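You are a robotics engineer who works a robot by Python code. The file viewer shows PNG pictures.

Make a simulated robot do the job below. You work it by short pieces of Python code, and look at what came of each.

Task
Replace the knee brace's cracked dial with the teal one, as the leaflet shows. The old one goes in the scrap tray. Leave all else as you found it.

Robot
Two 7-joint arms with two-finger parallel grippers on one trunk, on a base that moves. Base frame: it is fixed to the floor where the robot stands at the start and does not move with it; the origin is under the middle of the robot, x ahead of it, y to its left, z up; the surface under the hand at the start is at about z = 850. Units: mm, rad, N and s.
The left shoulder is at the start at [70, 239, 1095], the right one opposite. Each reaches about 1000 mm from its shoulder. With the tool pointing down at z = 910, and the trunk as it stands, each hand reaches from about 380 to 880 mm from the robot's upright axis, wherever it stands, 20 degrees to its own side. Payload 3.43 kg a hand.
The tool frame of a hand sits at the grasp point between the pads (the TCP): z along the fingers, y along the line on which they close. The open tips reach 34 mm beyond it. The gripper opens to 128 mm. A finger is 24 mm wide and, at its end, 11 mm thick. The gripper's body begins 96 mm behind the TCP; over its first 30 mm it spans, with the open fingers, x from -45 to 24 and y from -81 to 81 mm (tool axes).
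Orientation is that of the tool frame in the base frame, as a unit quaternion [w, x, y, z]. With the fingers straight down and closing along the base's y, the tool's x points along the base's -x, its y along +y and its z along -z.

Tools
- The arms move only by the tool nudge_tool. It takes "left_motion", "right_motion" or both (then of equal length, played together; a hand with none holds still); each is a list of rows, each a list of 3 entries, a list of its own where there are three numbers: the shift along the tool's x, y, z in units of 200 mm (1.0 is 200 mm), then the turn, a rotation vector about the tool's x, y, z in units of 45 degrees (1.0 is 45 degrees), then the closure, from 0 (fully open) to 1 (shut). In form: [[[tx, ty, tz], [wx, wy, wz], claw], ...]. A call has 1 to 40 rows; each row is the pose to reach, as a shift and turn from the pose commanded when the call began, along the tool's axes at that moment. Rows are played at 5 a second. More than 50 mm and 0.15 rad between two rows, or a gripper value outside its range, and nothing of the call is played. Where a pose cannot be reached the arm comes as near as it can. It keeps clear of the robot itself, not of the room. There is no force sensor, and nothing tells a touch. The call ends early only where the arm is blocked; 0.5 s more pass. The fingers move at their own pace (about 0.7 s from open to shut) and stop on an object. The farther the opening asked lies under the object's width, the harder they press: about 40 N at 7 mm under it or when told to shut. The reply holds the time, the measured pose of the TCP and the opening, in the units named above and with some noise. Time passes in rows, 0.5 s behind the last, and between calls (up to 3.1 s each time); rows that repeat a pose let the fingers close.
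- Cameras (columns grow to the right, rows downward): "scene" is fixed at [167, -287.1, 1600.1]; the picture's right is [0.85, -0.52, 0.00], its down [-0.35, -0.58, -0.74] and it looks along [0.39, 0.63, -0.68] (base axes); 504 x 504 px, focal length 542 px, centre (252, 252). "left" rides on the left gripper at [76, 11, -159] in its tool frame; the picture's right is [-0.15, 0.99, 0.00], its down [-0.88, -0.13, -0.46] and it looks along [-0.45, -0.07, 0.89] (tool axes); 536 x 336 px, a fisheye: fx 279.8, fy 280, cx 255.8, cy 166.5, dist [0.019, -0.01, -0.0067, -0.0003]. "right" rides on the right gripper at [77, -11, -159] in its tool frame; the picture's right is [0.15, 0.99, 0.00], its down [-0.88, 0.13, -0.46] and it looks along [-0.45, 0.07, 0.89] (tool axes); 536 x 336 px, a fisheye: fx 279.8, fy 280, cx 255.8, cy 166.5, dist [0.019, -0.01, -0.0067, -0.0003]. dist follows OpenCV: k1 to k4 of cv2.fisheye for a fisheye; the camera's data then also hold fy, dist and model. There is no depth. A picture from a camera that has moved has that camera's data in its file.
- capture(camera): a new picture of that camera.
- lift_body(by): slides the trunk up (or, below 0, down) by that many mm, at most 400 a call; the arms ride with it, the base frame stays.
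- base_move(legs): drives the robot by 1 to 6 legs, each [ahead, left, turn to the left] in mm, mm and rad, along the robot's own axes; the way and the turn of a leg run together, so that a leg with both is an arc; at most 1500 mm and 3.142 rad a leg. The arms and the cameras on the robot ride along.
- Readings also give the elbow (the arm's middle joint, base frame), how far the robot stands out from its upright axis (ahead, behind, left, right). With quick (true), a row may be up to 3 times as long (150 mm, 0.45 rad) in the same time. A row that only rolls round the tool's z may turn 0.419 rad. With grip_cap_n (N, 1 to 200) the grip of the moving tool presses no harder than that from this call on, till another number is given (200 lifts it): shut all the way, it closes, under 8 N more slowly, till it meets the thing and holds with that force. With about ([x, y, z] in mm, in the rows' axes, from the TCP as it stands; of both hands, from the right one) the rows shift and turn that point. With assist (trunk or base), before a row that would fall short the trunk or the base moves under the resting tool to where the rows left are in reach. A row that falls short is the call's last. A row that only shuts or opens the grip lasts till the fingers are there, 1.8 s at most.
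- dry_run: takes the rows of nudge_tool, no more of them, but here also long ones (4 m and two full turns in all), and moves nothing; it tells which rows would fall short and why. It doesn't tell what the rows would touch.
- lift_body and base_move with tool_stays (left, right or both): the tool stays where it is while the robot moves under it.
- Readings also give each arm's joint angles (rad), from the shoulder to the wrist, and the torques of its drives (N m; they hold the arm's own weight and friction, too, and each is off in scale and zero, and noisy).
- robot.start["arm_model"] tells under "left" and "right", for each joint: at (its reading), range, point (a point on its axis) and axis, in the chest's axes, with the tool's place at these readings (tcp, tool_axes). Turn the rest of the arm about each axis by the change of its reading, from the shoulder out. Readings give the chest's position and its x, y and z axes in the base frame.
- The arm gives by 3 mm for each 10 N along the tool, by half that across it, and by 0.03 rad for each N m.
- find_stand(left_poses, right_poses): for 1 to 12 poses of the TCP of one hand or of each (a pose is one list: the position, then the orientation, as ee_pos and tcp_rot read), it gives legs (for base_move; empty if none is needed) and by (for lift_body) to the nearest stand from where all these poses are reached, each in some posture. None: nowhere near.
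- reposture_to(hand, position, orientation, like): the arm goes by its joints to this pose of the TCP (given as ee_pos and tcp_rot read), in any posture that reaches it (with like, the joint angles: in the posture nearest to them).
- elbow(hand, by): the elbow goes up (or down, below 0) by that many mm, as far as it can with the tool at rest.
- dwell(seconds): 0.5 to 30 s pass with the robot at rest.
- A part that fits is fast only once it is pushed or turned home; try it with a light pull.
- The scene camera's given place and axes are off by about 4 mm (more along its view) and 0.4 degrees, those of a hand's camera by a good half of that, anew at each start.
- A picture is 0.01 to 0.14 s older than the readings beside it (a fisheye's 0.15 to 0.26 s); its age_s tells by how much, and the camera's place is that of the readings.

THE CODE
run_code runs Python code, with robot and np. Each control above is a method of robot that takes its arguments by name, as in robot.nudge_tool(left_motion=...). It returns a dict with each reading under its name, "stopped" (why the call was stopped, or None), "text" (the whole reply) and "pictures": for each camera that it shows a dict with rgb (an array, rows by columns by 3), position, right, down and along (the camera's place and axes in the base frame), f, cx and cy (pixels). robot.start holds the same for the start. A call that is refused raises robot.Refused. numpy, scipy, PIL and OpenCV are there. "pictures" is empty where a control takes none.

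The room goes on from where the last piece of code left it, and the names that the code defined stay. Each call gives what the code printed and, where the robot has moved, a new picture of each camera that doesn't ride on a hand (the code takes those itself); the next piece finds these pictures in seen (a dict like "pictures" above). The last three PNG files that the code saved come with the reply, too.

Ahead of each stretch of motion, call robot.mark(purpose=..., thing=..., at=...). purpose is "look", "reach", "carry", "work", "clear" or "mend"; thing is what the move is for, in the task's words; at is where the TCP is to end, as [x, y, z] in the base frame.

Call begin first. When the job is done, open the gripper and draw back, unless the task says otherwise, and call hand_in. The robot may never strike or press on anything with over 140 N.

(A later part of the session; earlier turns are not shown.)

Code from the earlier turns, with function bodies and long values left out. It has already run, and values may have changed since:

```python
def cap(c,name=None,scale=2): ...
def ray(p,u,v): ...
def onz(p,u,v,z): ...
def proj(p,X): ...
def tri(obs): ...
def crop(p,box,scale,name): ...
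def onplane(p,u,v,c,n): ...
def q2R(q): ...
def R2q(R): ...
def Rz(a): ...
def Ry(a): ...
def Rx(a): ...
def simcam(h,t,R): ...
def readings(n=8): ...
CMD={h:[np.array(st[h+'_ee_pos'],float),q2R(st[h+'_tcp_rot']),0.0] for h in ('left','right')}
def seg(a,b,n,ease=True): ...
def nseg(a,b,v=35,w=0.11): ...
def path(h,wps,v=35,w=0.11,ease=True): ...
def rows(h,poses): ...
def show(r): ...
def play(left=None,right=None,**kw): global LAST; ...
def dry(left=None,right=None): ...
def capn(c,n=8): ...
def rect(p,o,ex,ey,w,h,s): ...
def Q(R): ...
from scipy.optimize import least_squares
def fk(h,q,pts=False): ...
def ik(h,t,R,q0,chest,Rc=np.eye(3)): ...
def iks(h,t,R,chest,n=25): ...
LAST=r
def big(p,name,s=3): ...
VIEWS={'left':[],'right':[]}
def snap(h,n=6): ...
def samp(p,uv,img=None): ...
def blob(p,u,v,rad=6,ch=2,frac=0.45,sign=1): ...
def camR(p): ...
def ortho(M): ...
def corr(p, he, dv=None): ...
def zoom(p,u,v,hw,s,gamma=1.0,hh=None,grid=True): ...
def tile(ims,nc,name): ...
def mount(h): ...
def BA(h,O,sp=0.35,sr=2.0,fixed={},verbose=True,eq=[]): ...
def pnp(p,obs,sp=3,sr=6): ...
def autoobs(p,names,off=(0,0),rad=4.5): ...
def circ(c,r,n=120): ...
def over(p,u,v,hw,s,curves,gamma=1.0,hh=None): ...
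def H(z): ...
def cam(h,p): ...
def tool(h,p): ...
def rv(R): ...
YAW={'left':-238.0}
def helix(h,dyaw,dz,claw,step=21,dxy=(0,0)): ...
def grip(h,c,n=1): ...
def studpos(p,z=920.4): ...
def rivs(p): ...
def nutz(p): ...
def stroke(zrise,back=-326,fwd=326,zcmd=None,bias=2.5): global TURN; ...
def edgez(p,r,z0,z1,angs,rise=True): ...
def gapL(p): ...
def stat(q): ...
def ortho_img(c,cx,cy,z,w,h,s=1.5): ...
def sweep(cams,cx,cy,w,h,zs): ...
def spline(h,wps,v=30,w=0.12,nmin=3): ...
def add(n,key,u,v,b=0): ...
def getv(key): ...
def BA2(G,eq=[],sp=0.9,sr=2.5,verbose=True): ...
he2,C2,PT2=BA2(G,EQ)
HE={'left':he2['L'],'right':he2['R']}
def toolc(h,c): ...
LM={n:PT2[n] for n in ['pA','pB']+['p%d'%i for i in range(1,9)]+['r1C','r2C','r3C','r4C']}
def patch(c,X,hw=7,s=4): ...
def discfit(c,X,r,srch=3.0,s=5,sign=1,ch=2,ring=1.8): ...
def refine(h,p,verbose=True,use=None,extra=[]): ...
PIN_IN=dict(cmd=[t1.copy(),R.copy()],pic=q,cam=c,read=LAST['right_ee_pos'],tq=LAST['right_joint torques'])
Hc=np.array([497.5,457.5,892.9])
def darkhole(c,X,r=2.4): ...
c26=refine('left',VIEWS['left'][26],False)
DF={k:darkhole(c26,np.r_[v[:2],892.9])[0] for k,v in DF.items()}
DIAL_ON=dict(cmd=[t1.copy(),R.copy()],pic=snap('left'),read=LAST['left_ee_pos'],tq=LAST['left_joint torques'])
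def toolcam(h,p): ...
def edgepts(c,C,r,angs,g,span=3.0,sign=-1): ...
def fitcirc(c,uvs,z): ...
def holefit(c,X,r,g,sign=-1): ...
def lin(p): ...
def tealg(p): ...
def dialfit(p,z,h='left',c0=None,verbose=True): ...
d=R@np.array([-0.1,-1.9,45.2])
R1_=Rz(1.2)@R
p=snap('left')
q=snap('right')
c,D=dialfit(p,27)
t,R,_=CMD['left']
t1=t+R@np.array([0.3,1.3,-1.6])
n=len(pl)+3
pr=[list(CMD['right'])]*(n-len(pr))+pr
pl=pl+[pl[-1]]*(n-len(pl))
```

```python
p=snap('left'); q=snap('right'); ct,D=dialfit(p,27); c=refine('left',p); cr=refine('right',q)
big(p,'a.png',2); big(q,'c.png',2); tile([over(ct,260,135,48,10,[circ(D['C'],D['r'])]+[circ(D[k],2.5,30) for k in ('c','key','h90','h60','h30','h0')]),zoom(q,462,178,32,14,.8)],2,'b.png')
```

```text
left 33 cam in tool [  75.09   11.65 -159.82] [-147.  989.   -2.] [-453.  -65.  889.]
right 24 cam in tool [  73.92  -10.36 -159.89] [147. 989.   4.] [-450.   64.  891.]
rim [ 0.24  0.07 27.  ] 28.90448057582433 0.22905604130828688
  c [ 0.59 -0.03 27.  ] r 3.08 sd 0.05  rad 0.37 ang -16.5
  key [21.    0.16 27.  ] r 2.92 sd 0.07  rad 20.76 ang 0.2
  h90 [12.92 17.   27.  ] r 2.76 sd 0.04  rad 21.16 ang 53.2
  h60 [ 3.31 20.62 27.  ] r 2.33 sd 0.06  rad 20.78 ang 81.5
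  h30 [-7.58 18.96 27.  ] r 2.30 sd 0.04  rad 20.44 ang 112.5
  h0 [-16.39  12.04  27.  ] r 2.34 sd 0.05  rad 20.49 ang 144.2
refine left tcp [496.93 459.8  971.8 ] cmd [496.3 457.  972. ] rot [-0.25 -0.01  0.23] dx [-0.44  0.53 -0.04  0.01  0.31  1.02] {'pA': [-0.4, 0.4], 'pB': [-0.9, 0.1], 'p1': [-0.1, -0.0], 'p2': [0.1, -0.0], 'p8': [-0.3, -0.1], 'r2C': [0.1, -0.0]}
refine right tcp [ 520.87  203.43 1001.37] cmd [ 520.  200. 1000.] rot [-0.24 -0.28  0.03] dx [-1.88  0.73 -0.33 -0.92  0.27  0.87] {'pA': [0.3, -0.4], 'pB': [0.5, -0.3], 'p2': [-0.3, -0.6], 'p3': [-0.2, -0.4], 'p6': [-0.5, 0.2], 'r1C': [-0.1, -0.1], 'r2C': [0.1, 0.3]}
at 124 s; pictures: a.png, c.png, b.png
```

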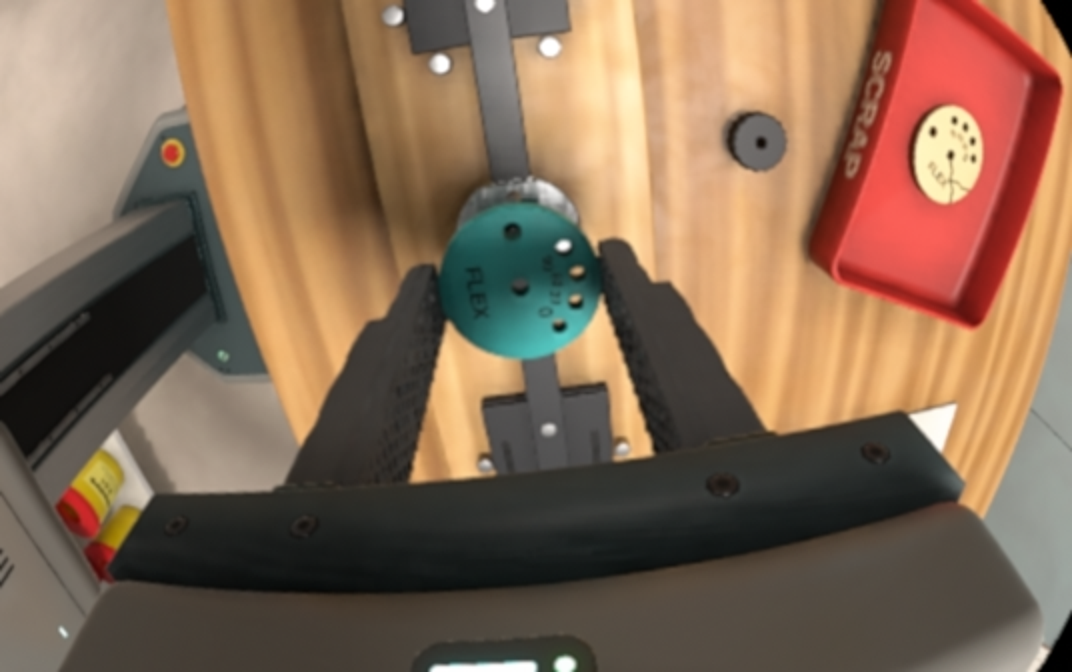

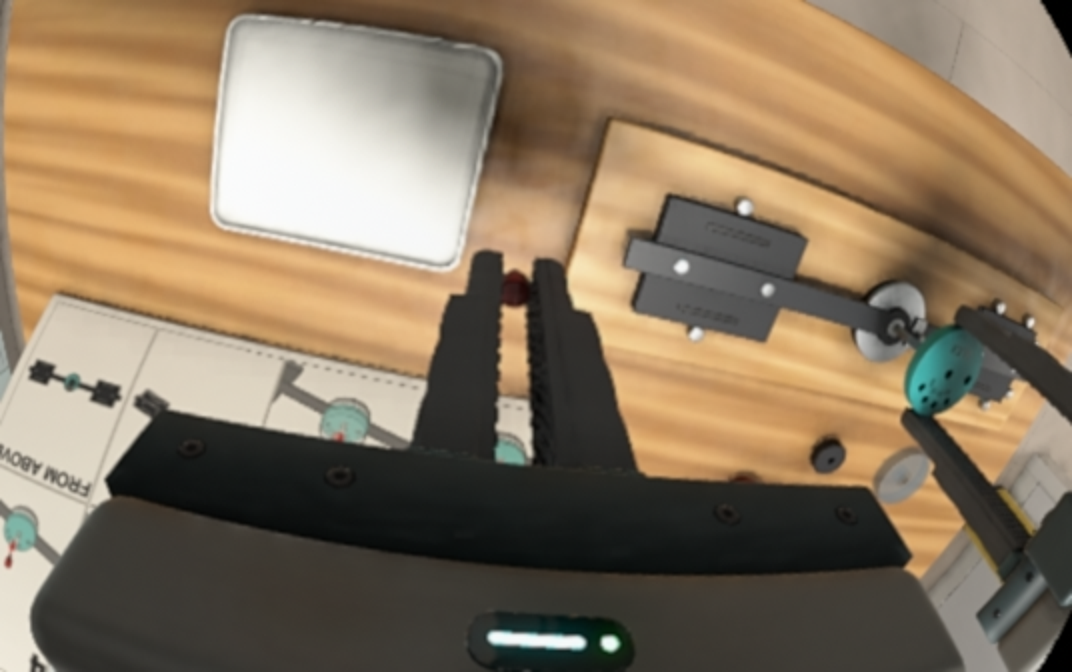

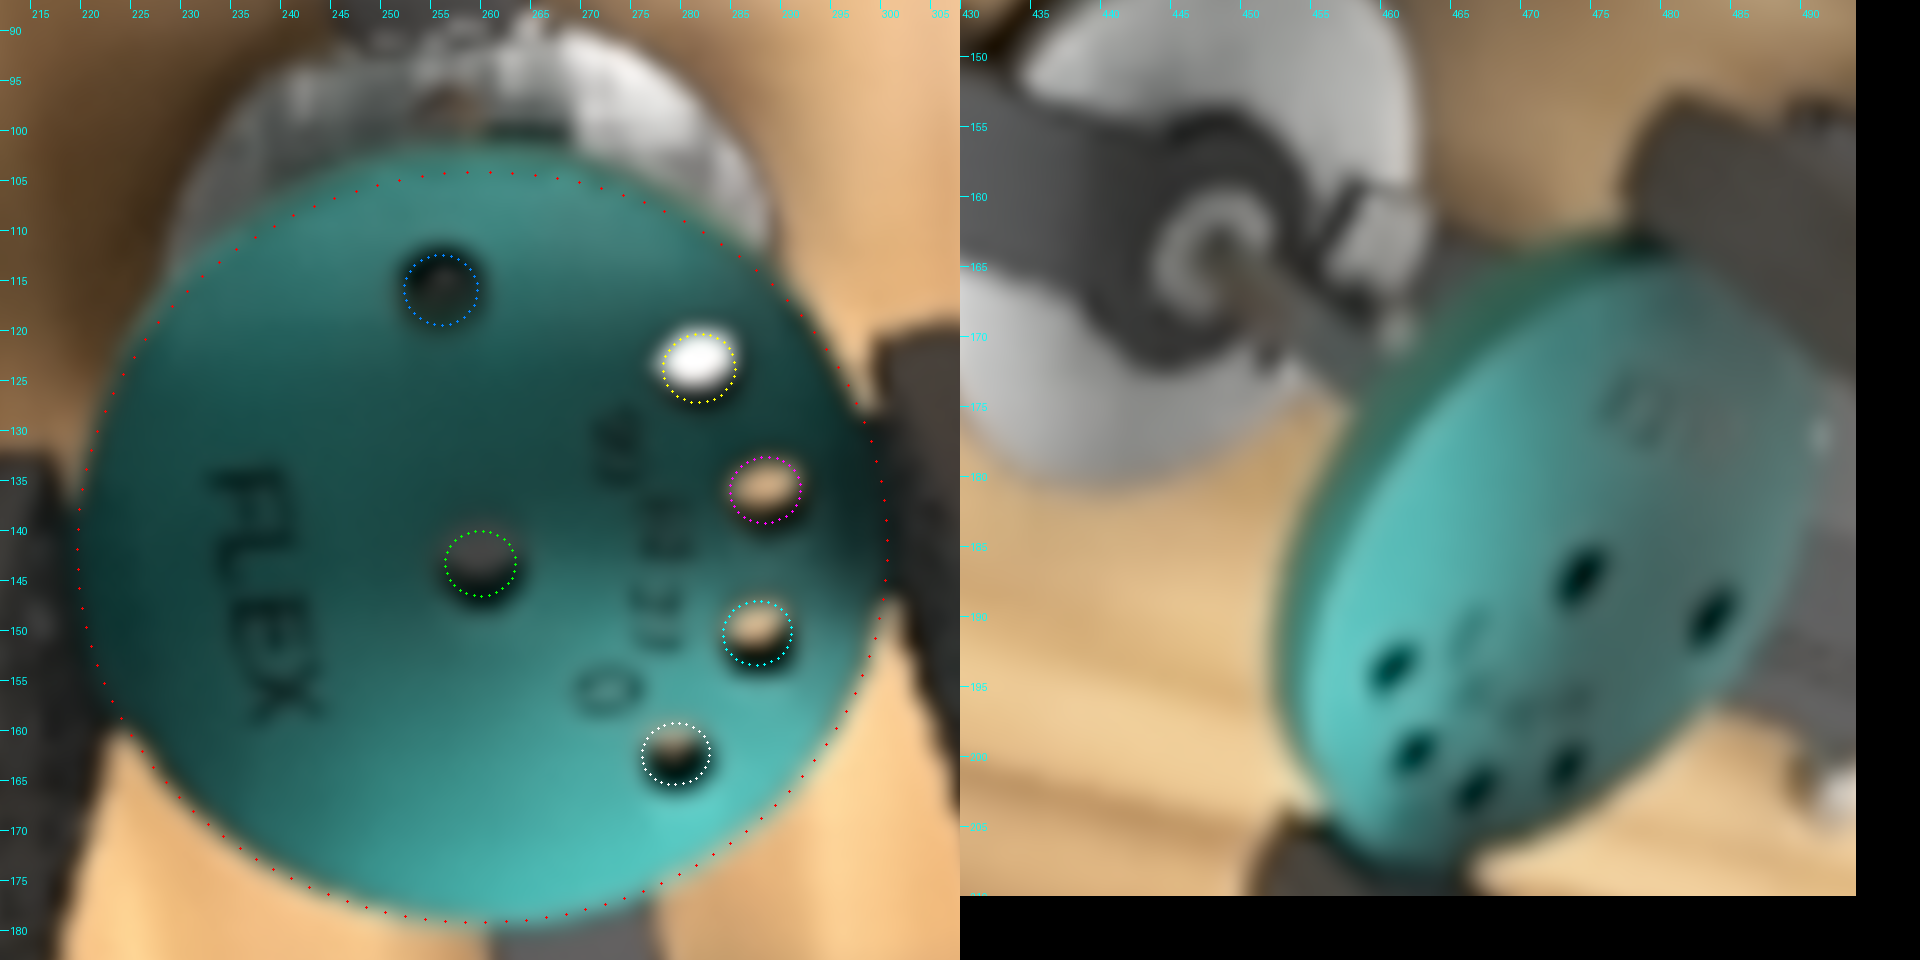

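```python
UB=np.array([-np.sin(np.radians(5.3)),np.cos(np.radians(5.3)),0]); VB=np.array([UB[1],-UB[0],0])
H0=np.array([497.5,457.5,0])
def barmid(c,s,z):
    g=c['f32'][...,0]-c['f32'][...,2]; ls=np.arange(-14,14,.05); W=[]
    for ds in np.arange(-4,4.1,1): W.append(samp(c,proj(c,H0+[0,0,z]+UB*(s+ds)+ls[:,None]*VB),g))
    d=np.gradient(np.mean(W,0)); out=[]
    for sg in (-1,1):
        dd=sg*d*(sg*ls>4); m=dd>.5*dd.max(); out.append((ls[m]*dd[m]).sum()/dd[m].sum())
    return round((out[0]+out[1])/2,2),round(out[1]-out[0],2)
def brace(c,near=(42,-52)):
    out={'thigh':[barmid(c,s,879.5) for s in (near[0],near[0]+25)],'shin':[barmid(c,s,884) for s in (near[1],near[1]-15)]}
    for n in ('r2C','r3C','p1','p8'):
        if proj(c,LM[n])[1]>4:
            Y,sc=discfit(c,LM[n],3.5 if n[0]=='r' else 3.9); out[n]=(round((Y-LM[n])@VB,2),round((Y-LM[n])@UB,2),round(sc,2))
    return out
def tidy(d): return {k:np.array(v).round(2).tolist() for k,v in d.items()}
g=c26['f32'][...,1]
Cc,rr,sd=fitcirc(c26,edgepts(c26,Hc,29,np.r_[np.arange(-70,10,5),np.arange(190,265,5)],g,span=2,sign=0),892.9); print('old dial rim L26',Cc,rr,sd)
hs=np.array([DF[k][:2] for k in ('key','h90','h60','h30','h0')]); s=least_squares(lambda x:np.hypot(*(hs-x).T)-20.9,[497.5,457.5]); print('from holes',s.x)
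print('L26',tidy(brace(c26)))
c29=refine('left',VIEWS['left'][29],False); print('L29',tidy(brace(c29,(42,-72))))
print('now',tidy(brace(c,(42,-72))))
for cc in (c29,c):
    g=cc['f32'][...,0]-cc['f32'][...,2]
    print('base disc',fitcirc(cc,edgepts(cc,np.array([497.5,457.5,879.5]),29,np.r_[np.arange(25,66,4),np.arange(125,166,4)],g,span=3,sign=1),879.5))
g=cr['f32'][...,0]-cr['f32'][...,2]
print('base disc R',fitcirc(cr,edgepts(cr,np.array([497.5,457.5,879.5]),29,np.r_[np.arange(-40,20,4),np.arange(130,190,4)],g,span=3,sign=1),879.5))
print('hole in world',c['T']+c['TR']@np.array([0.3,0.05,35]))
```

```text
old dial rim L26 [498.02 457.05 892.9 ] 28.683637976872408 0.6772230840162525
from holes [497.98 457.49]
L26 {'thigh': [[0.07, 17.77], [0.09, 17.76]], 'shin': [[0.6, 17.61], [0.69, 17.46]], 'r2C': [-0.09, -0.09, 0.92], 'p1': [0.07, 0.04, 0.94], 'p8': [0.12, 0.13, 0.95]}
L29 {'thigh': [[-0.34, 17.84], [-0.36, 18.0]], 'shin': [[0.44, 17.44], [0.74, 19.73]], 'r2C': [-0.03, -0.08, 0.92], 'p1': [-0.05, 0.14, 0.94], 'p8': [0.25, 0.09, 0.94]}
now {'thigh': [[-0.34, 17.71], [-0.24, 17.81]], 'shin': [[0.35, 17.48], [0.15, 20.82]], 'r2C': [-0.15, -0.04, 0.92], 'p1': [0.04, -0.02, 0.95], 'p8': [0.22, -0.13, 0.94]}
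base disc (array([496.84, 457.58, 879.5 ]), np.float64(30.092228301096707), np.float64(0.2060405114737089))
base disc (array([496.97, 458.68, 879.5 ]), np.float64(29.01433917254075), np.float64(0.4610031754626576))
base disc R (array([496.84, 457.16, 879.5 ]), np.float64(29.378954294381415), np.float64(0.1566406743593251))
hole in world [496.96 459.95 936.8 ]
at 124 s; pictures: none, as the robot has not moved
```

```python
STUD=np.array([497.3,457.5,920.0])
r=play(left=path('left',[([495.8,456.7,957.0],CMD['left'][1],1,4)]))
p=snap('left'); q=snap('right'); c=refine('left',p); print('hole in world',c['T']+c['TR']@np.array([0.3,0.05,35])); print(tidy(brace(c,(42,-72))))
tile([over(c,260,135,48,10,[circ(STUD,3),circ(np.r_[PT2['key'][:2]+[-.3,0],892],2.5)],.7),zoom(q,458,174,32,14,.8)],2,'b.png')
```

```text
t 125.3 stopped None
left [497.2 458.  955.4] err [ 1.4  1.3 -1.6] rot err deg [-0.16 -0.01  0.21] w 58.0 q [1.749, 0.744, -1.517, 2.077, 1.768, -1.656, -0.134] tq [22.22, -1.62, 8.8, -1.51, 0.17, 0.19, 0.24]
right [ 520.2  201.8 1001.1] err [0.2 1.8 1.1] rot err deg [ 0.02 -0.23 -0.07] w 10.7 q [1.801, 0.45, -1.477, 1.878, -1.319, 1.689, -1.864] tq [26.45, -1.25, 9.55, -1.88, -0.02, 0.05, -0.12]
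left 34 cam in tool [  74.71   11.25 -160.11] [-148.  989.    1.] [-451.  -68.  890.]
right 25 cam in tool [  73.92  -10.36 -159.89] [147. 989.   4.] [-450.   63.  891.]
refine left tcp [497.41 456.99 957.46] cmd [495.8 456.7 957. ] rot [-0.26  0.03  0.33] dx [ 0.27  0.61  0.91 -0.03 -0.02  3.83] {'p1': [-0.2, -0.2], 'p8': [-0.2, -0.1], 'r2C': [0.1, 0.0]}
hole in world [497.42 457.13 922.46]
{'thigh': [[-0.3, 17.64], [-0.31, 17.76]], 'shin': [[0.49, 17.36], [0.37, 19.71]], 'r2C': [-0.05, 0.05, 0.92], 'p1': [0.13, -0.18, 0.94], 'p8': [0.11, -0.1, 0.95]}
at 125 s; pictures: scene, b.png
```

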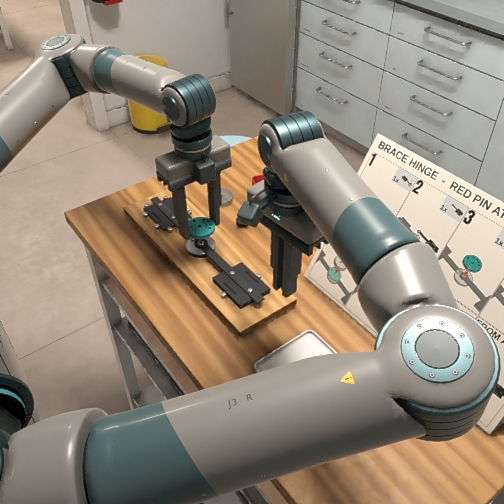

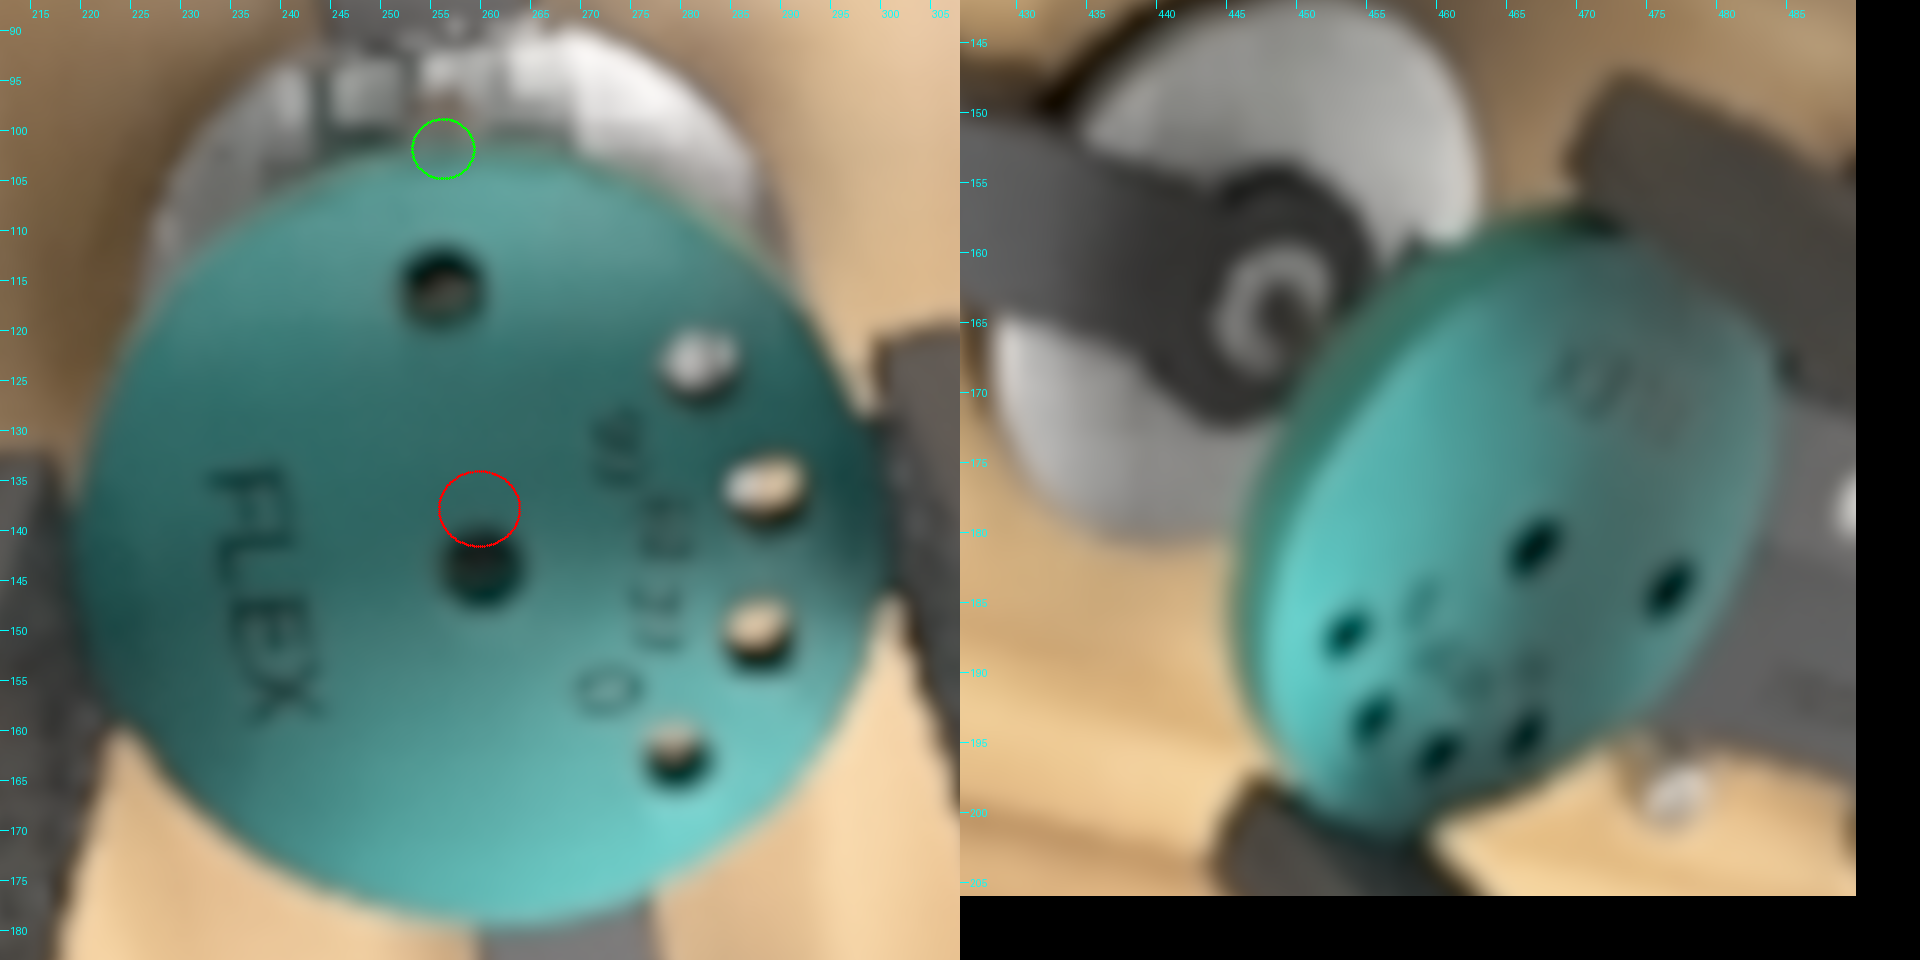

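```python
r=play(left=path('left',[([495.8,457.0,950.0],Rz(-0.2)@CMD['left'][1],1,4)])); YAW['left']-=.2
p=snap('left'); q=snap('right'); c=refine('left',p); print('hole in world',c['T']+c['TR']@np.array([0.3,0.05,35])); print(tidy(brace(c,(42,-72))))
tile([over(c,260,135,48,10,[circ(STUD,3)],.7),zoom(q,458,174,32,14,.8)],2,'b.png')
```

```text
t 126.5 stopped None
left [497.6 457.6 951.5] err [1.8 0.6 1.5] rot err deg [-0.25  0.07  0.01] w 58.0 q [1.738, 0.745, -1.52, 2.079, 1.758, -1.649, -0.143] tq [22.59, -1.52, 8.46, -0.96, 0.35, 0.08, 0.24]
right [ 520.2  201.8 1001.1] err [0.2 1.8 1.1] rot err deg [ 0.02 -0.23 -0.07] w 10.7 q [1.801, 0.45, -1.477, 1.878, -1.319, 1.689, -1.864] tq [25.47, -0.59, 9.77, -1.32, 0.11, 0.03, -0.16]
left 35 cam in tool [  75.62   11.38 -156.04] [-148.  989.    2.] [-449.  -69.  891.]
right 26 cam in tool [  73.92  -10.36 -159.89] [147. 989.   4.] [-450.   63.  891.]
refine left tcp [497.77 457.34 950.86] cmd [495.8 457.  950. ] rot [-0.22  0.17  0.06] dx [ 0.4   0.09  2.47 -0.33 -0.07  3.18] {'p1': [-0.1, -0.2], 'p8': [-0.2, -0.1], 'r2C': [0.1, 0.1]}
hole in world [497.69 457.51 915.86]
{'thigh': [[-0.22, 17.74], [-0.24, 17.87]], 'shin': [[0.52, 17.55], [0.75, 19.74]], 'r2C': [-0.04, 0.09, 0.92], 'p1': [0.09, -0.2, 0.93], 'p8': [0.11, -0.13, 0.94]}
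at 127 s; pictures: scene, b.png
```

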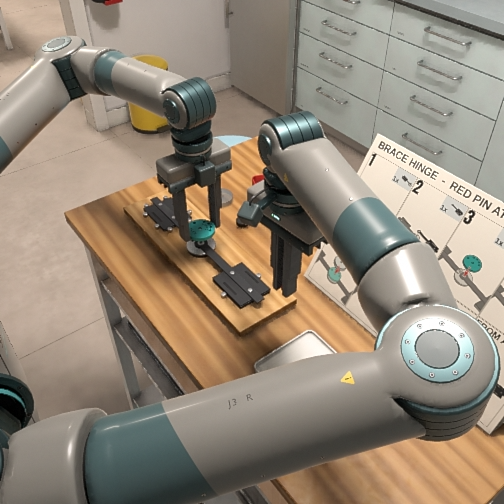

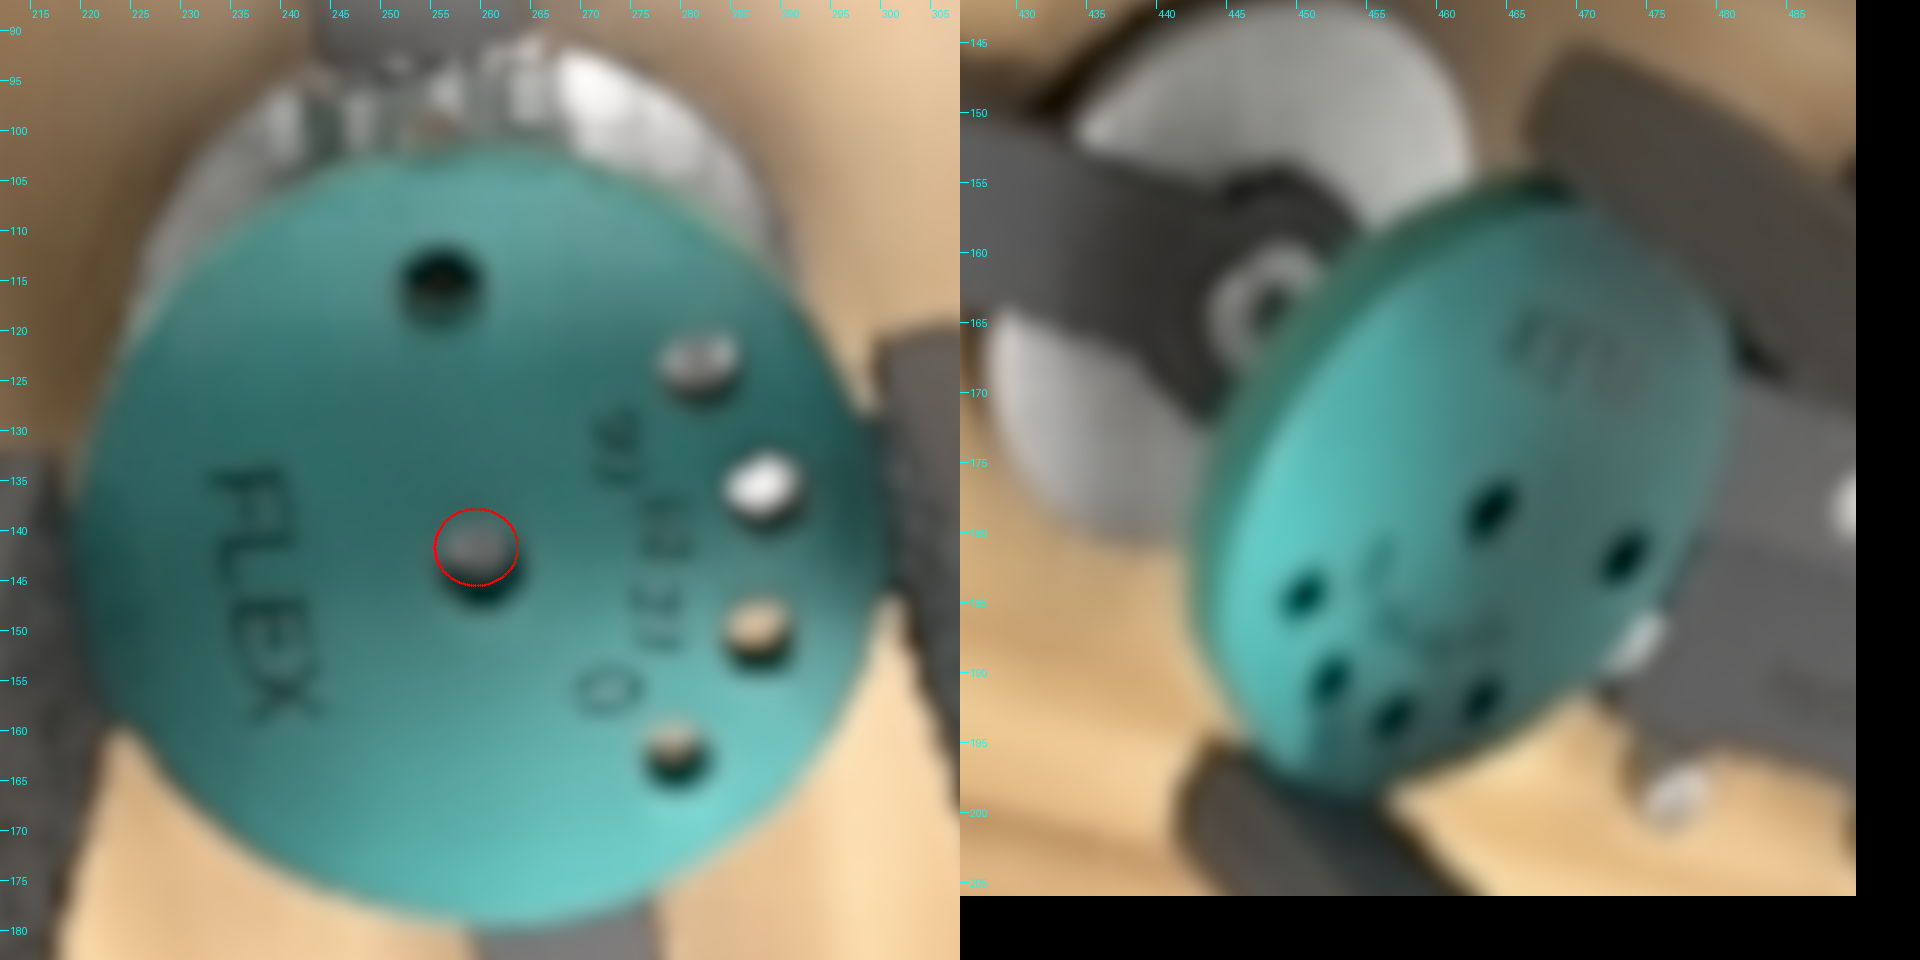

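```python
R=CMD['left'][1]
r=play(left=path('left',[([495.8,457.2,929.0],R,1,4),([495.8,457.2,921.0],R,1,3)],ease=False))
p=snap('left'); print(LAST['left_ee_pos'])
if LAST['left_ee_pos'][2]<924.5:
    robot.mark(purpose='work',thing='teal dial',at=[497.5,457.5,919.5])
    r=play(left=path('left',[([495.8,457.2,917.0],R,1,2)]))
    p=snap('left')
q=snap('right'); c=refine('left',p)
tile([over(c,260,135,48,10,[circ(STUD,3)],.7),over(cr,452,168,32,14,[circ(np.r_[STUD[:2],892.9],29)],.8)],2,'b.png')
```

```text
t 128.2 stopped None
left [496.9 457.6 922.4] err [1.1 0.4 1.4] rot err deg [-0.25  0.07  0.01] w 58.0 q [1.689, 0.75, -1.539, 2.096, 1.7, -1.62, -0.138] tq [21.69, -1.83, 7.48, -1.0, 0.19, 0.01, 0.47]
right [ 520.1  201.8 1001.1] err [0.1 1.8 1.1] rot err deg [ 0.02 -0.23 -0.07] w 10.7 q [1.801, 0.45, -1.477, 1.878, -1.319, 1.689, -1.864] tq [26.96, -1.8, 9.8, -2.31, 0.02, -0.16, -0.13]
left 36 cam in tool [  75.31   11.35 -157.93] [-148.  989.    1.] [-450.  -68.  891.]
[496.9, 457.6, 922.4]
t 128.7 stopped None
left [496.8 457.6 922.3] err [1.  0.4 5.3] rot err deg [-0.25  0.07  0.01] w 58.0 q [1.688, 0.752, -1.539, 2.096, 1.696, -1.62, -0.14] tq [17.24, -1.61, 5.15, -0.46, 0.04, -0.09, 0.23]
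right [ 519.7  201.5 1001.3] err [-0.3  1.5  1.3] rot err deg [ 0.02 -0.23 -0.07] w 10.7 q [1.801, 0.45, -1.478, 1.878, -1.321, 1.689, -1.864] tq [25.16, -1.54, 9.87, -2.0, -0.02, -0.18, -0.12]
left 37 cam in tool [  75.87   11.91 -157.24] [-149.  989.   -3.] [-450.  -65.  891.]
right 27 cam in tool [  74.66  -10.53 -159.49] [145. 989.   2.] [-450.   65.  891.]
refine left tcp [497.2  457.85 920.47] cmd [495.8 457.2 917. ] rot [-0.23 -0.08 -0.12] dx [-0.52  0.38  0.06  0.06  0.07  0.52] {'p1': [-0.1, -0.0], 'p8': [-0.0, -0.1]}
at 129 s; pictures: scene, b.png
```

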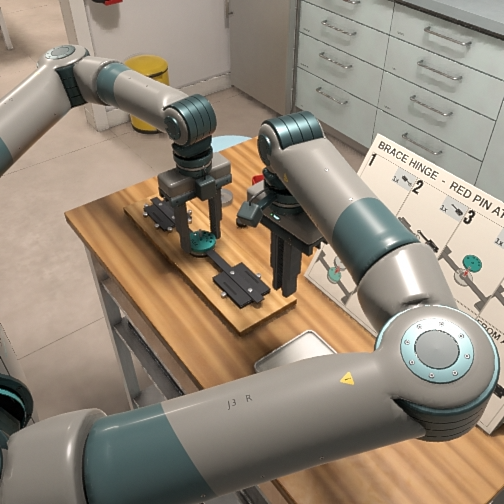

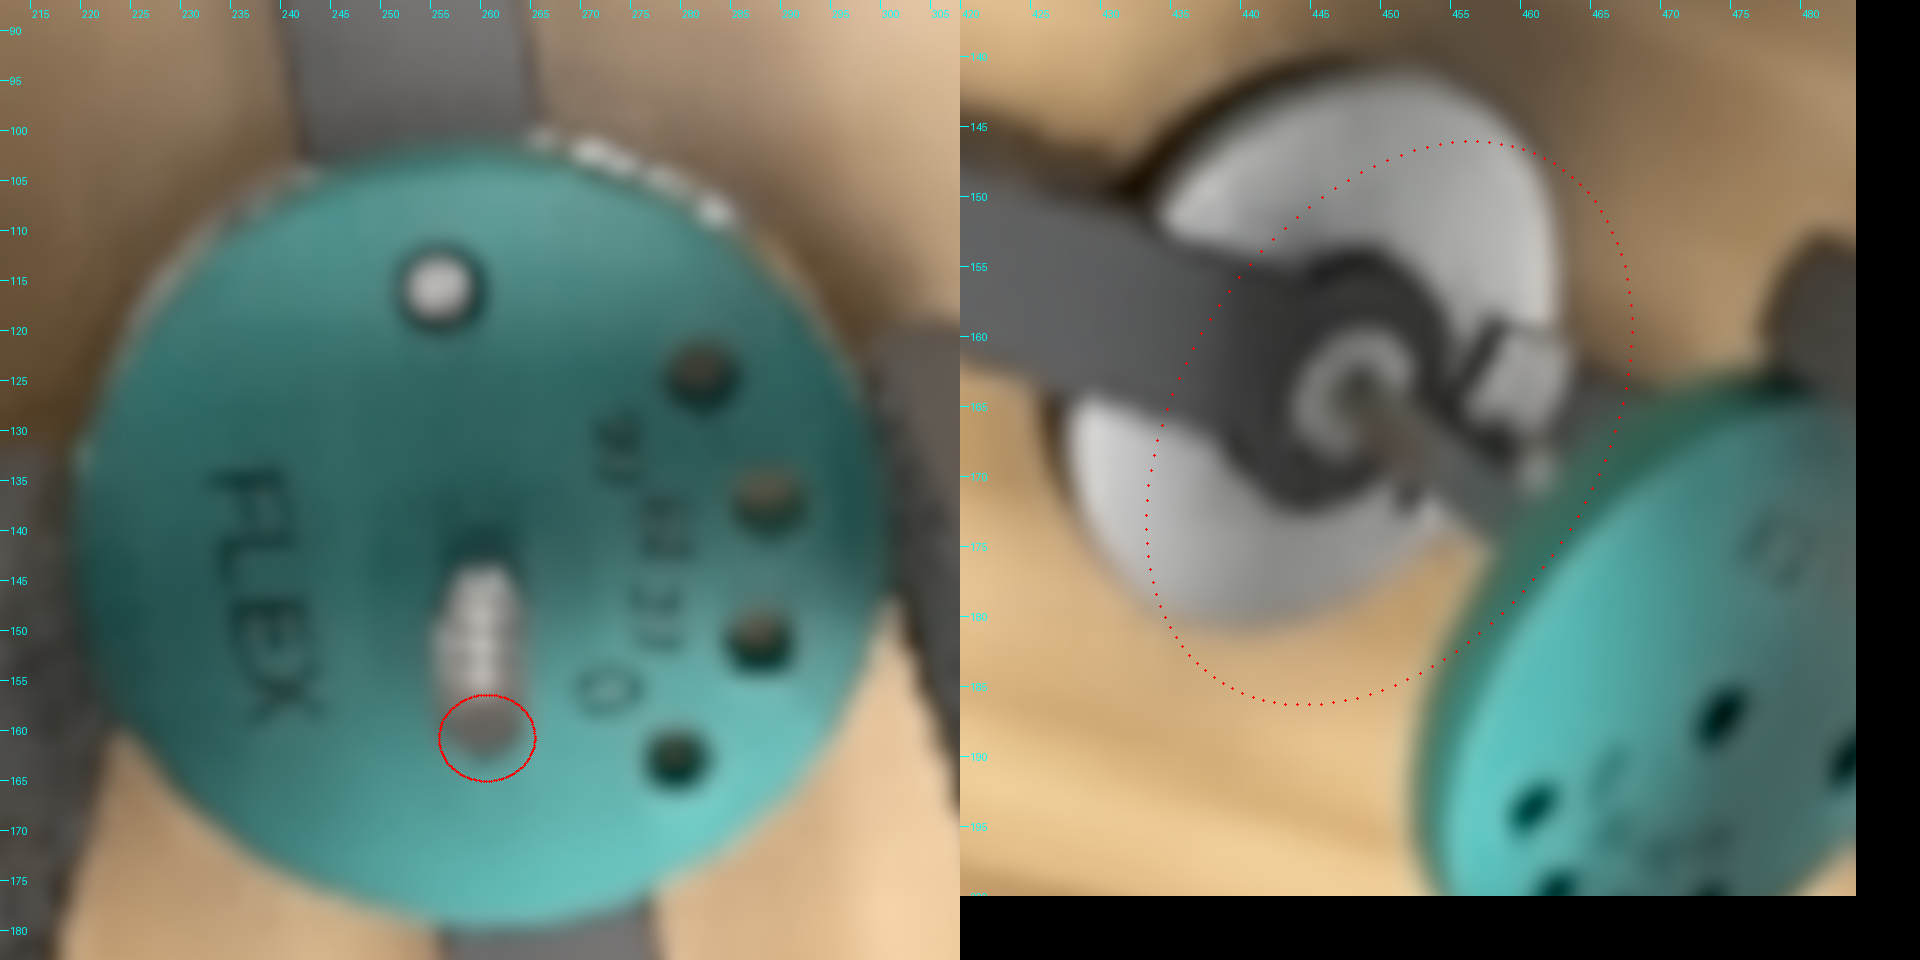

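```python
cr=refine('right',q)
g=tealg(q)
for k in ('key','h90','h60','h30','h0'):
    uv=proj(cr,DF[k]+[-.3,0,0]); b=blob(cr,*uv,3.2,ch=1,sign=-1); 
    d=ray(cr,*b); s_=(DF[k][1]-cr['position'][1])/d[1]; print(k,np.array(b)-uv,cr['position']+s_*d,DF[k])
tile([zoom(DIAL_ON['pic'],260,135,42,11,.7),zoom(p,260,135,42,11,.7),over(cr,450,166,28,16,[circ(np.r_[STUD[:2],892.9],29),circ(np.r_[STUD[:2],884.9],29)],.8),over(C2['R16'],455,165,28,16,[circ(np.r_[497.7,457.5,892.9],29),circ(np.r_[497.7,457.5,884.9],29)],.8)],2,'b.png')
```

```text
refine right tcp [ 520.73  202.73 1001.12] cmd [ 520.  200. 1000.] rot [-0.2  -0.25 -0.04] dx [-0.75  0.56 -0.58 -2.18  0.01  1.35] {'pA': [0.2, -0.5], 'pB': [0.4, -0.3], 'p2': [-0.2, -0.8], 'p3': [0.1, -0.6], 'p5': [-0.2, -0.2], 'p6': [-0.2, 0.1], 'p8': [0.3, -0.2], 'r1C': [-0.2, -0.1], 'r2C': [0.3, 0.2], 'r3C': [-0.2, 0.1]}
key [-1.3   0.93] [497.73 478.38 891.65] [495.87 478.38 892.9 ]
h90 [-1.07  0.45] [514.37 471.63 891.6 ] [513.18 471.63 892.9 ]
h60 [-0.78  1.08] [519.91 462.56 892.7 ] [518.38 462.56 892.9 ]
h30 [0.07 1.46] [519.05 451.57 894.44] [518.   451.57 892.9 ]
h0 [-0.26 -0.65] [511.6  442.2  891.84] [512.28 442.2  892.9 ]
at 129 s; pictures: b.png
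```

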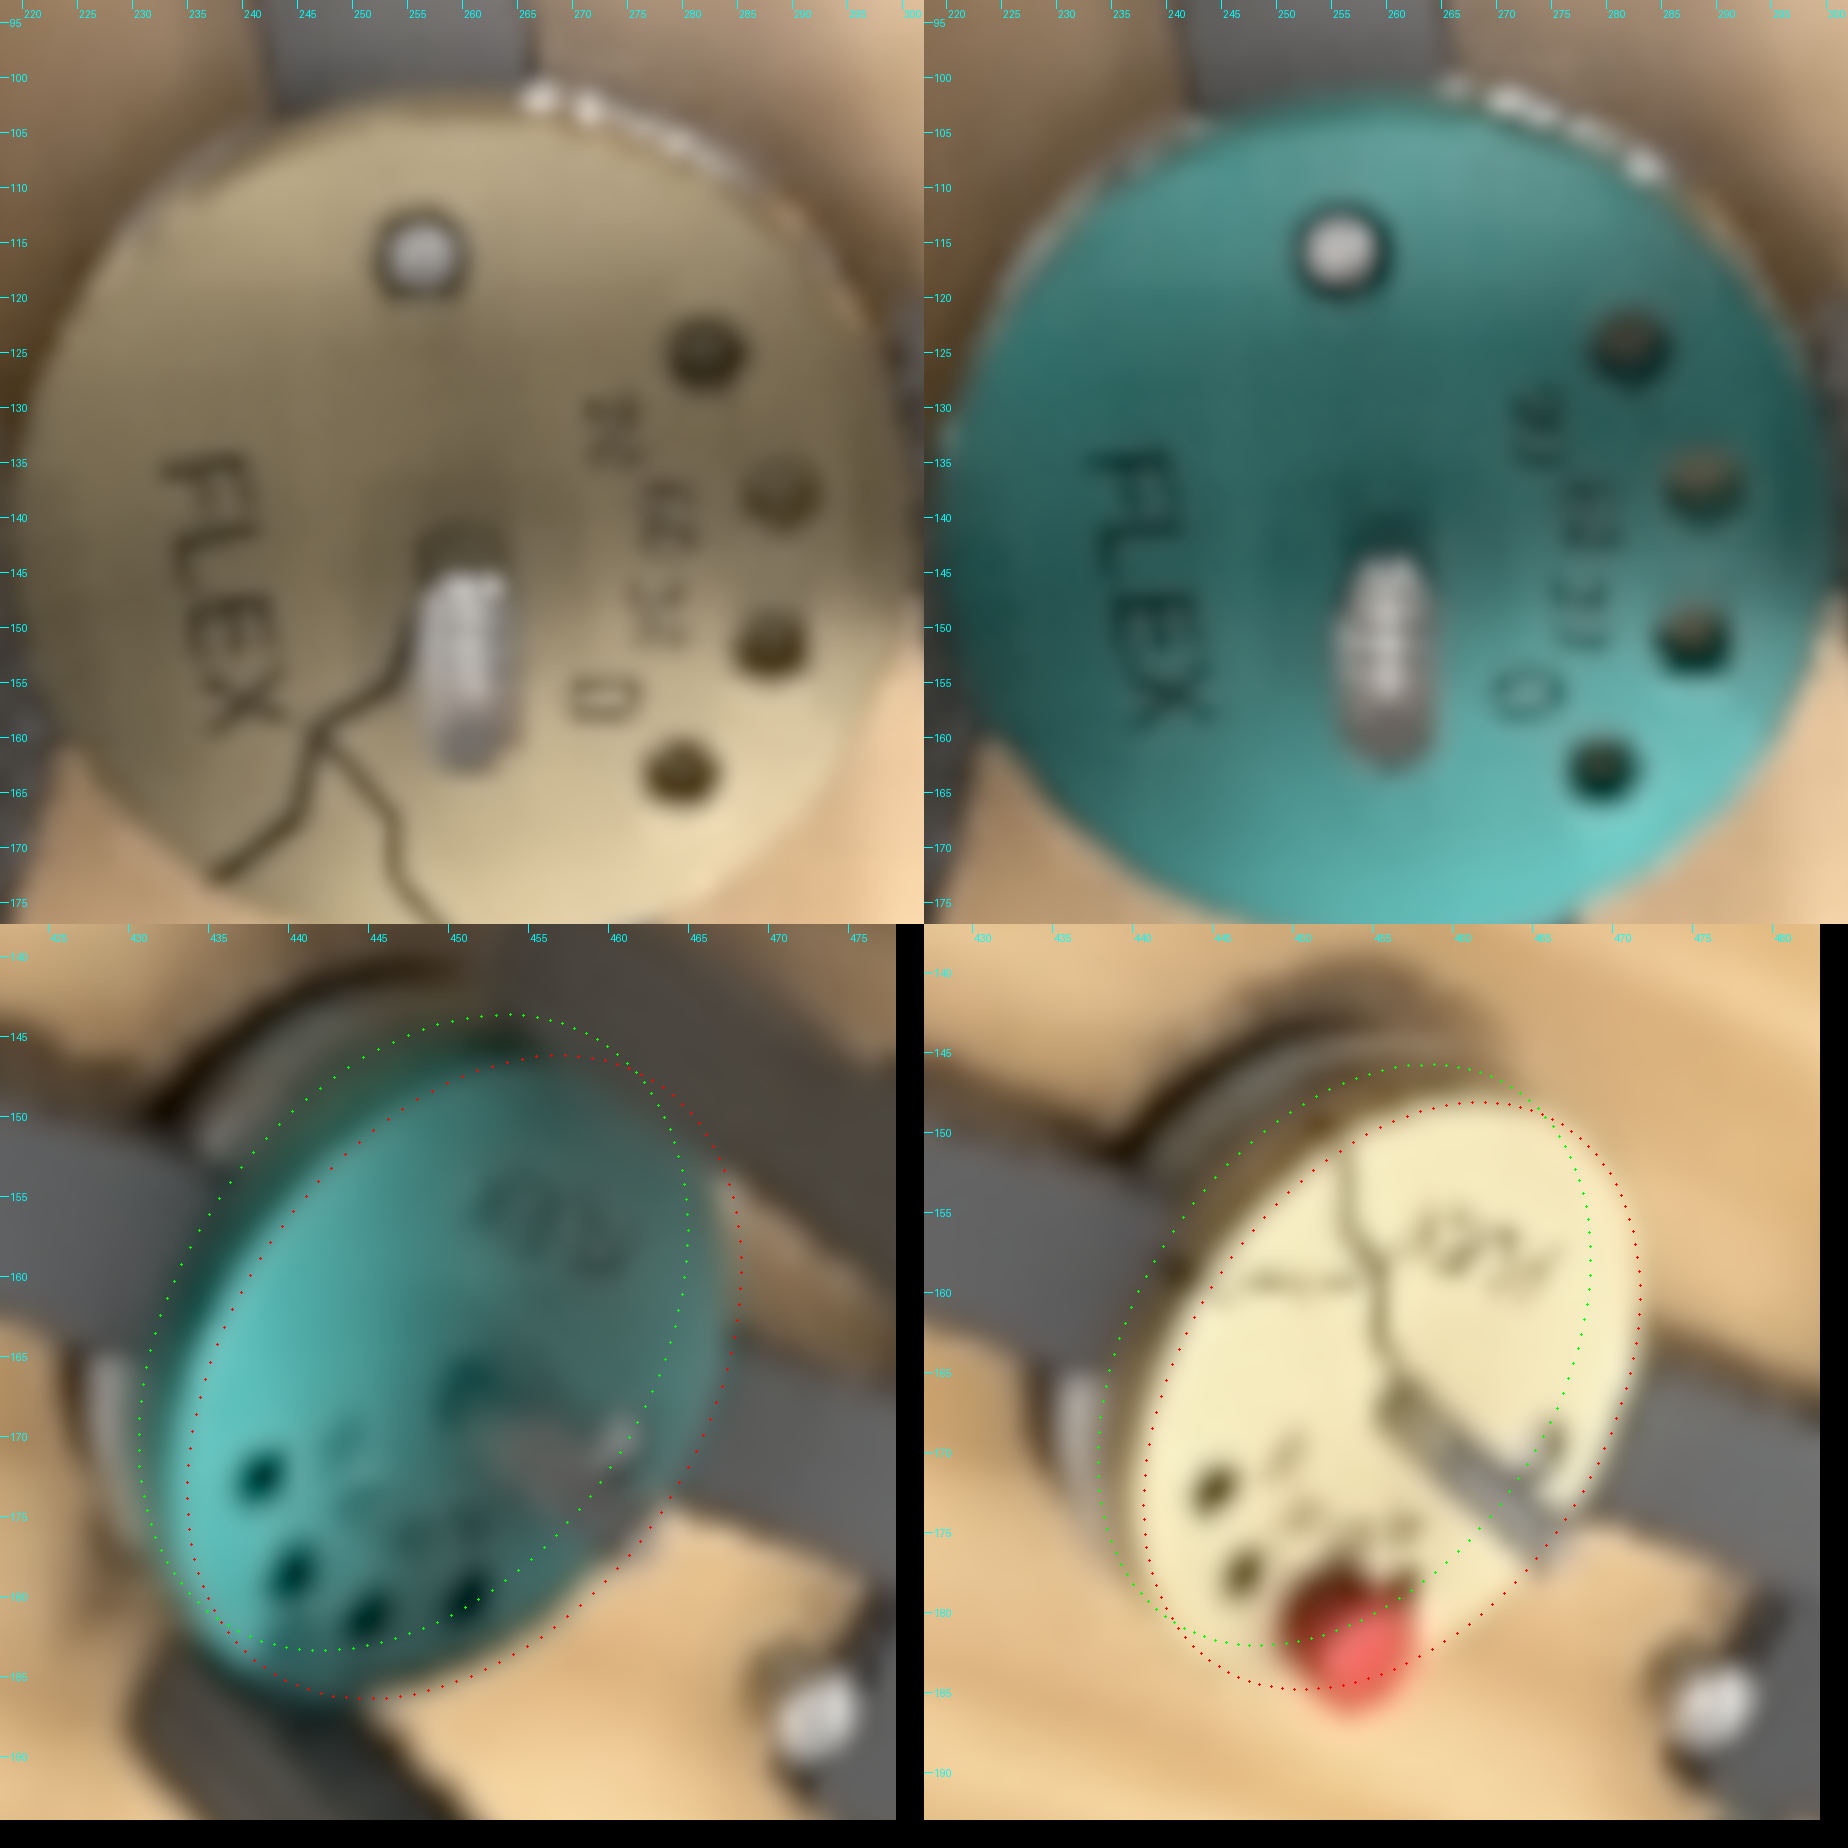

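```python
t,R,_=CMD['left']
robot.mark(purpose='clear',thing='teal dial',at=[555,700,970])
e=np.array([496.0,457.2,921.0])
r=play(left=[[e,R,1.0],[e,R,0.42],[e,R,0.42]],grip_cap_n=200)
robot.mark(purpose='carry',thing='red pin',at=[518,462,928.6])
pl=spline('left',[([496.5,457.5,945],-85,0.42),([500,480,975],-78,0.42),([535,640,985],-40,0.42),([555,700,970],-28,0.42)],v=28)
pr=spline('right',[([519,300,998],10.4,1),([517,440,980],10.4,1),([516.3,460.5,952],10.4,1)],v=27)
n=len(pl)+4; pr=[list(CMD['right'])]*(n-len(pr))+pr; pl=pl+[pl[-1]]*(n-len(pl))
print(n,[round(a[0][1]-b[0][1]) for a,b in zip(pl,pr)]); dry(left=pl,right=pr)
r=play(left=pl,right=pr)
```

```text
t 129.6 stopped None
left [497.3 457.5 922.4] err [1.3 0.3 1.4] rot err deg [-0.25  0.07  0.01] w 74.0 q [1.688, 0.75, -1.539, 2.096, 1.698, -1.62, -0.138] tq [21.75, -1.2, 8.84, -1.09, 0.17, 0.11, 0.26]
right [ 519.9  201.9 1001.4] err [-0.1  1.9  1.4] rot err deg [ 0.02 -0.23 -0.07] w 10.7 q [1.803, 0.45, -1.477, 1.878, -1.319, 1.691, -1.864] tq [25.39, -0.99, 10.33, -1.95, -0.1, -0.09, -0.09]
17 [257, 257, 268, 286, 308, 318, 320, 323, 325, 324, 321, 316, 299, 276, 257, 244, 240]
every row is in reach
t 133.5 stopped None
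left [556.5 703.8 966.5] err [ 1.5  3.8 -3.5] rot err deg [-0.22  0.06  0.23] w 74.0 q [1.787, 1.103, -1.566, 1.749, 1.702, -1.745, 0.168] tq [19.99, -4.7, 9.56, -0.83, 0.42, 0.08, 0.33]
right [517.5 461.4 953.4] err [1.2 0.9 1.4] rot err deg [-0.09 -0.24 -0.07] w 10.7 q [1.759, -0.143, -1.546, 1.381, -1.396, 1.602, -1.789] tq [26.46, 3.15, 8.3, -0.89, 0.03, -0.15, -0.08]
at 133 s; pictures: scene
```

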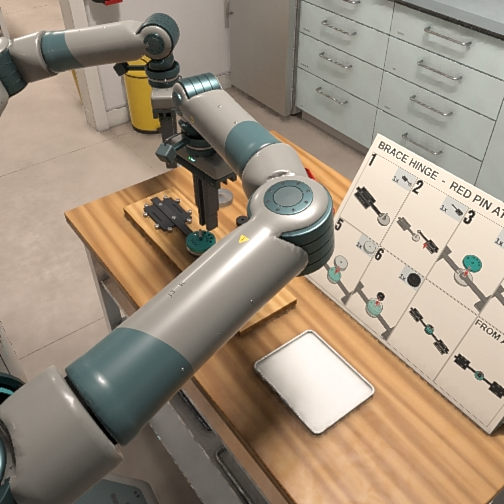

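```python
q=snap('right'); p=snap('left'); c=refine('right',q); cl=refine('left',p)
q21=VIEWS['right'][21]; ct=toolcam('right',q21)
PX=np.array([0.0,0.0])
cs=[circ([*PX,26.9],5.5),circ([*PX,35.7],5.5),circ([*PX,47.4],2.0)]
tile([over(ct,257,143,16,28,cs,.6),zoom(q,258,125,32,14,.7),zoom(p,62,195,32,14,.7),zoom(PIN_IN['pic_up'],258,125,32,14,.7)],2,'b.png')
```

```text
right 28 cam in tool [  74.53   -9.96 -158.16] [146. 989.  -0.] [-450.   66.  891.]
left 38 cam in tool [  74.94   11.71 -161.22] [-146.  989.    1.] [-450.  -67.  890.]
refine right tcp [518.95 460.05 955.4 ] cmd [516.3 460.5 952. ] rot [-0.18 -0.22  0.06] dx [-0.3  -2.92  2.91 -1.7   0.49  2.82] {'pA': [-0.4, -0.7], 'pB': [0.6, -0.6], 'p1': [0.2, -0.3], 'p2': [0.3, -0.4], 'p3': [0.2, -0.4], 'p4': [0.1, -0.4], 'p6': [0.4, 0.1], 'p7': [0.4, -0.4], 'p8': [0.6, -0.3], 'r1C': [-0.0, -0.0], 'r2C': [-0.1, 0.2], 'r3C': [0.0, 0.2], 'r4C': [-0.3, -0.0]}
refine left tcp [557.23 704.32 967.73] cmd [555. 700. 970.] rot [-0.21  0.06  0.13] dx [-0.54  0.76 -0.94  1.2   0.13 -1.68] {'pA': [0.4, -0.2], 'p1': [-0.0, -0.4], 'p2': [0.3, -0.3], 'p3': [0.4, -0.4], 'p4': [0.4, -0.4], 'p5': [0.3, -0.4], 'p6': [0.2, -0.8], 'p7': [0.1, -1.0], 'p8': [0.0, -0.8], 'r3C': [-0.1, 0.2], 'r4C': [-0.1, 0.2]}
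at 133 s; pictures: b.png
```

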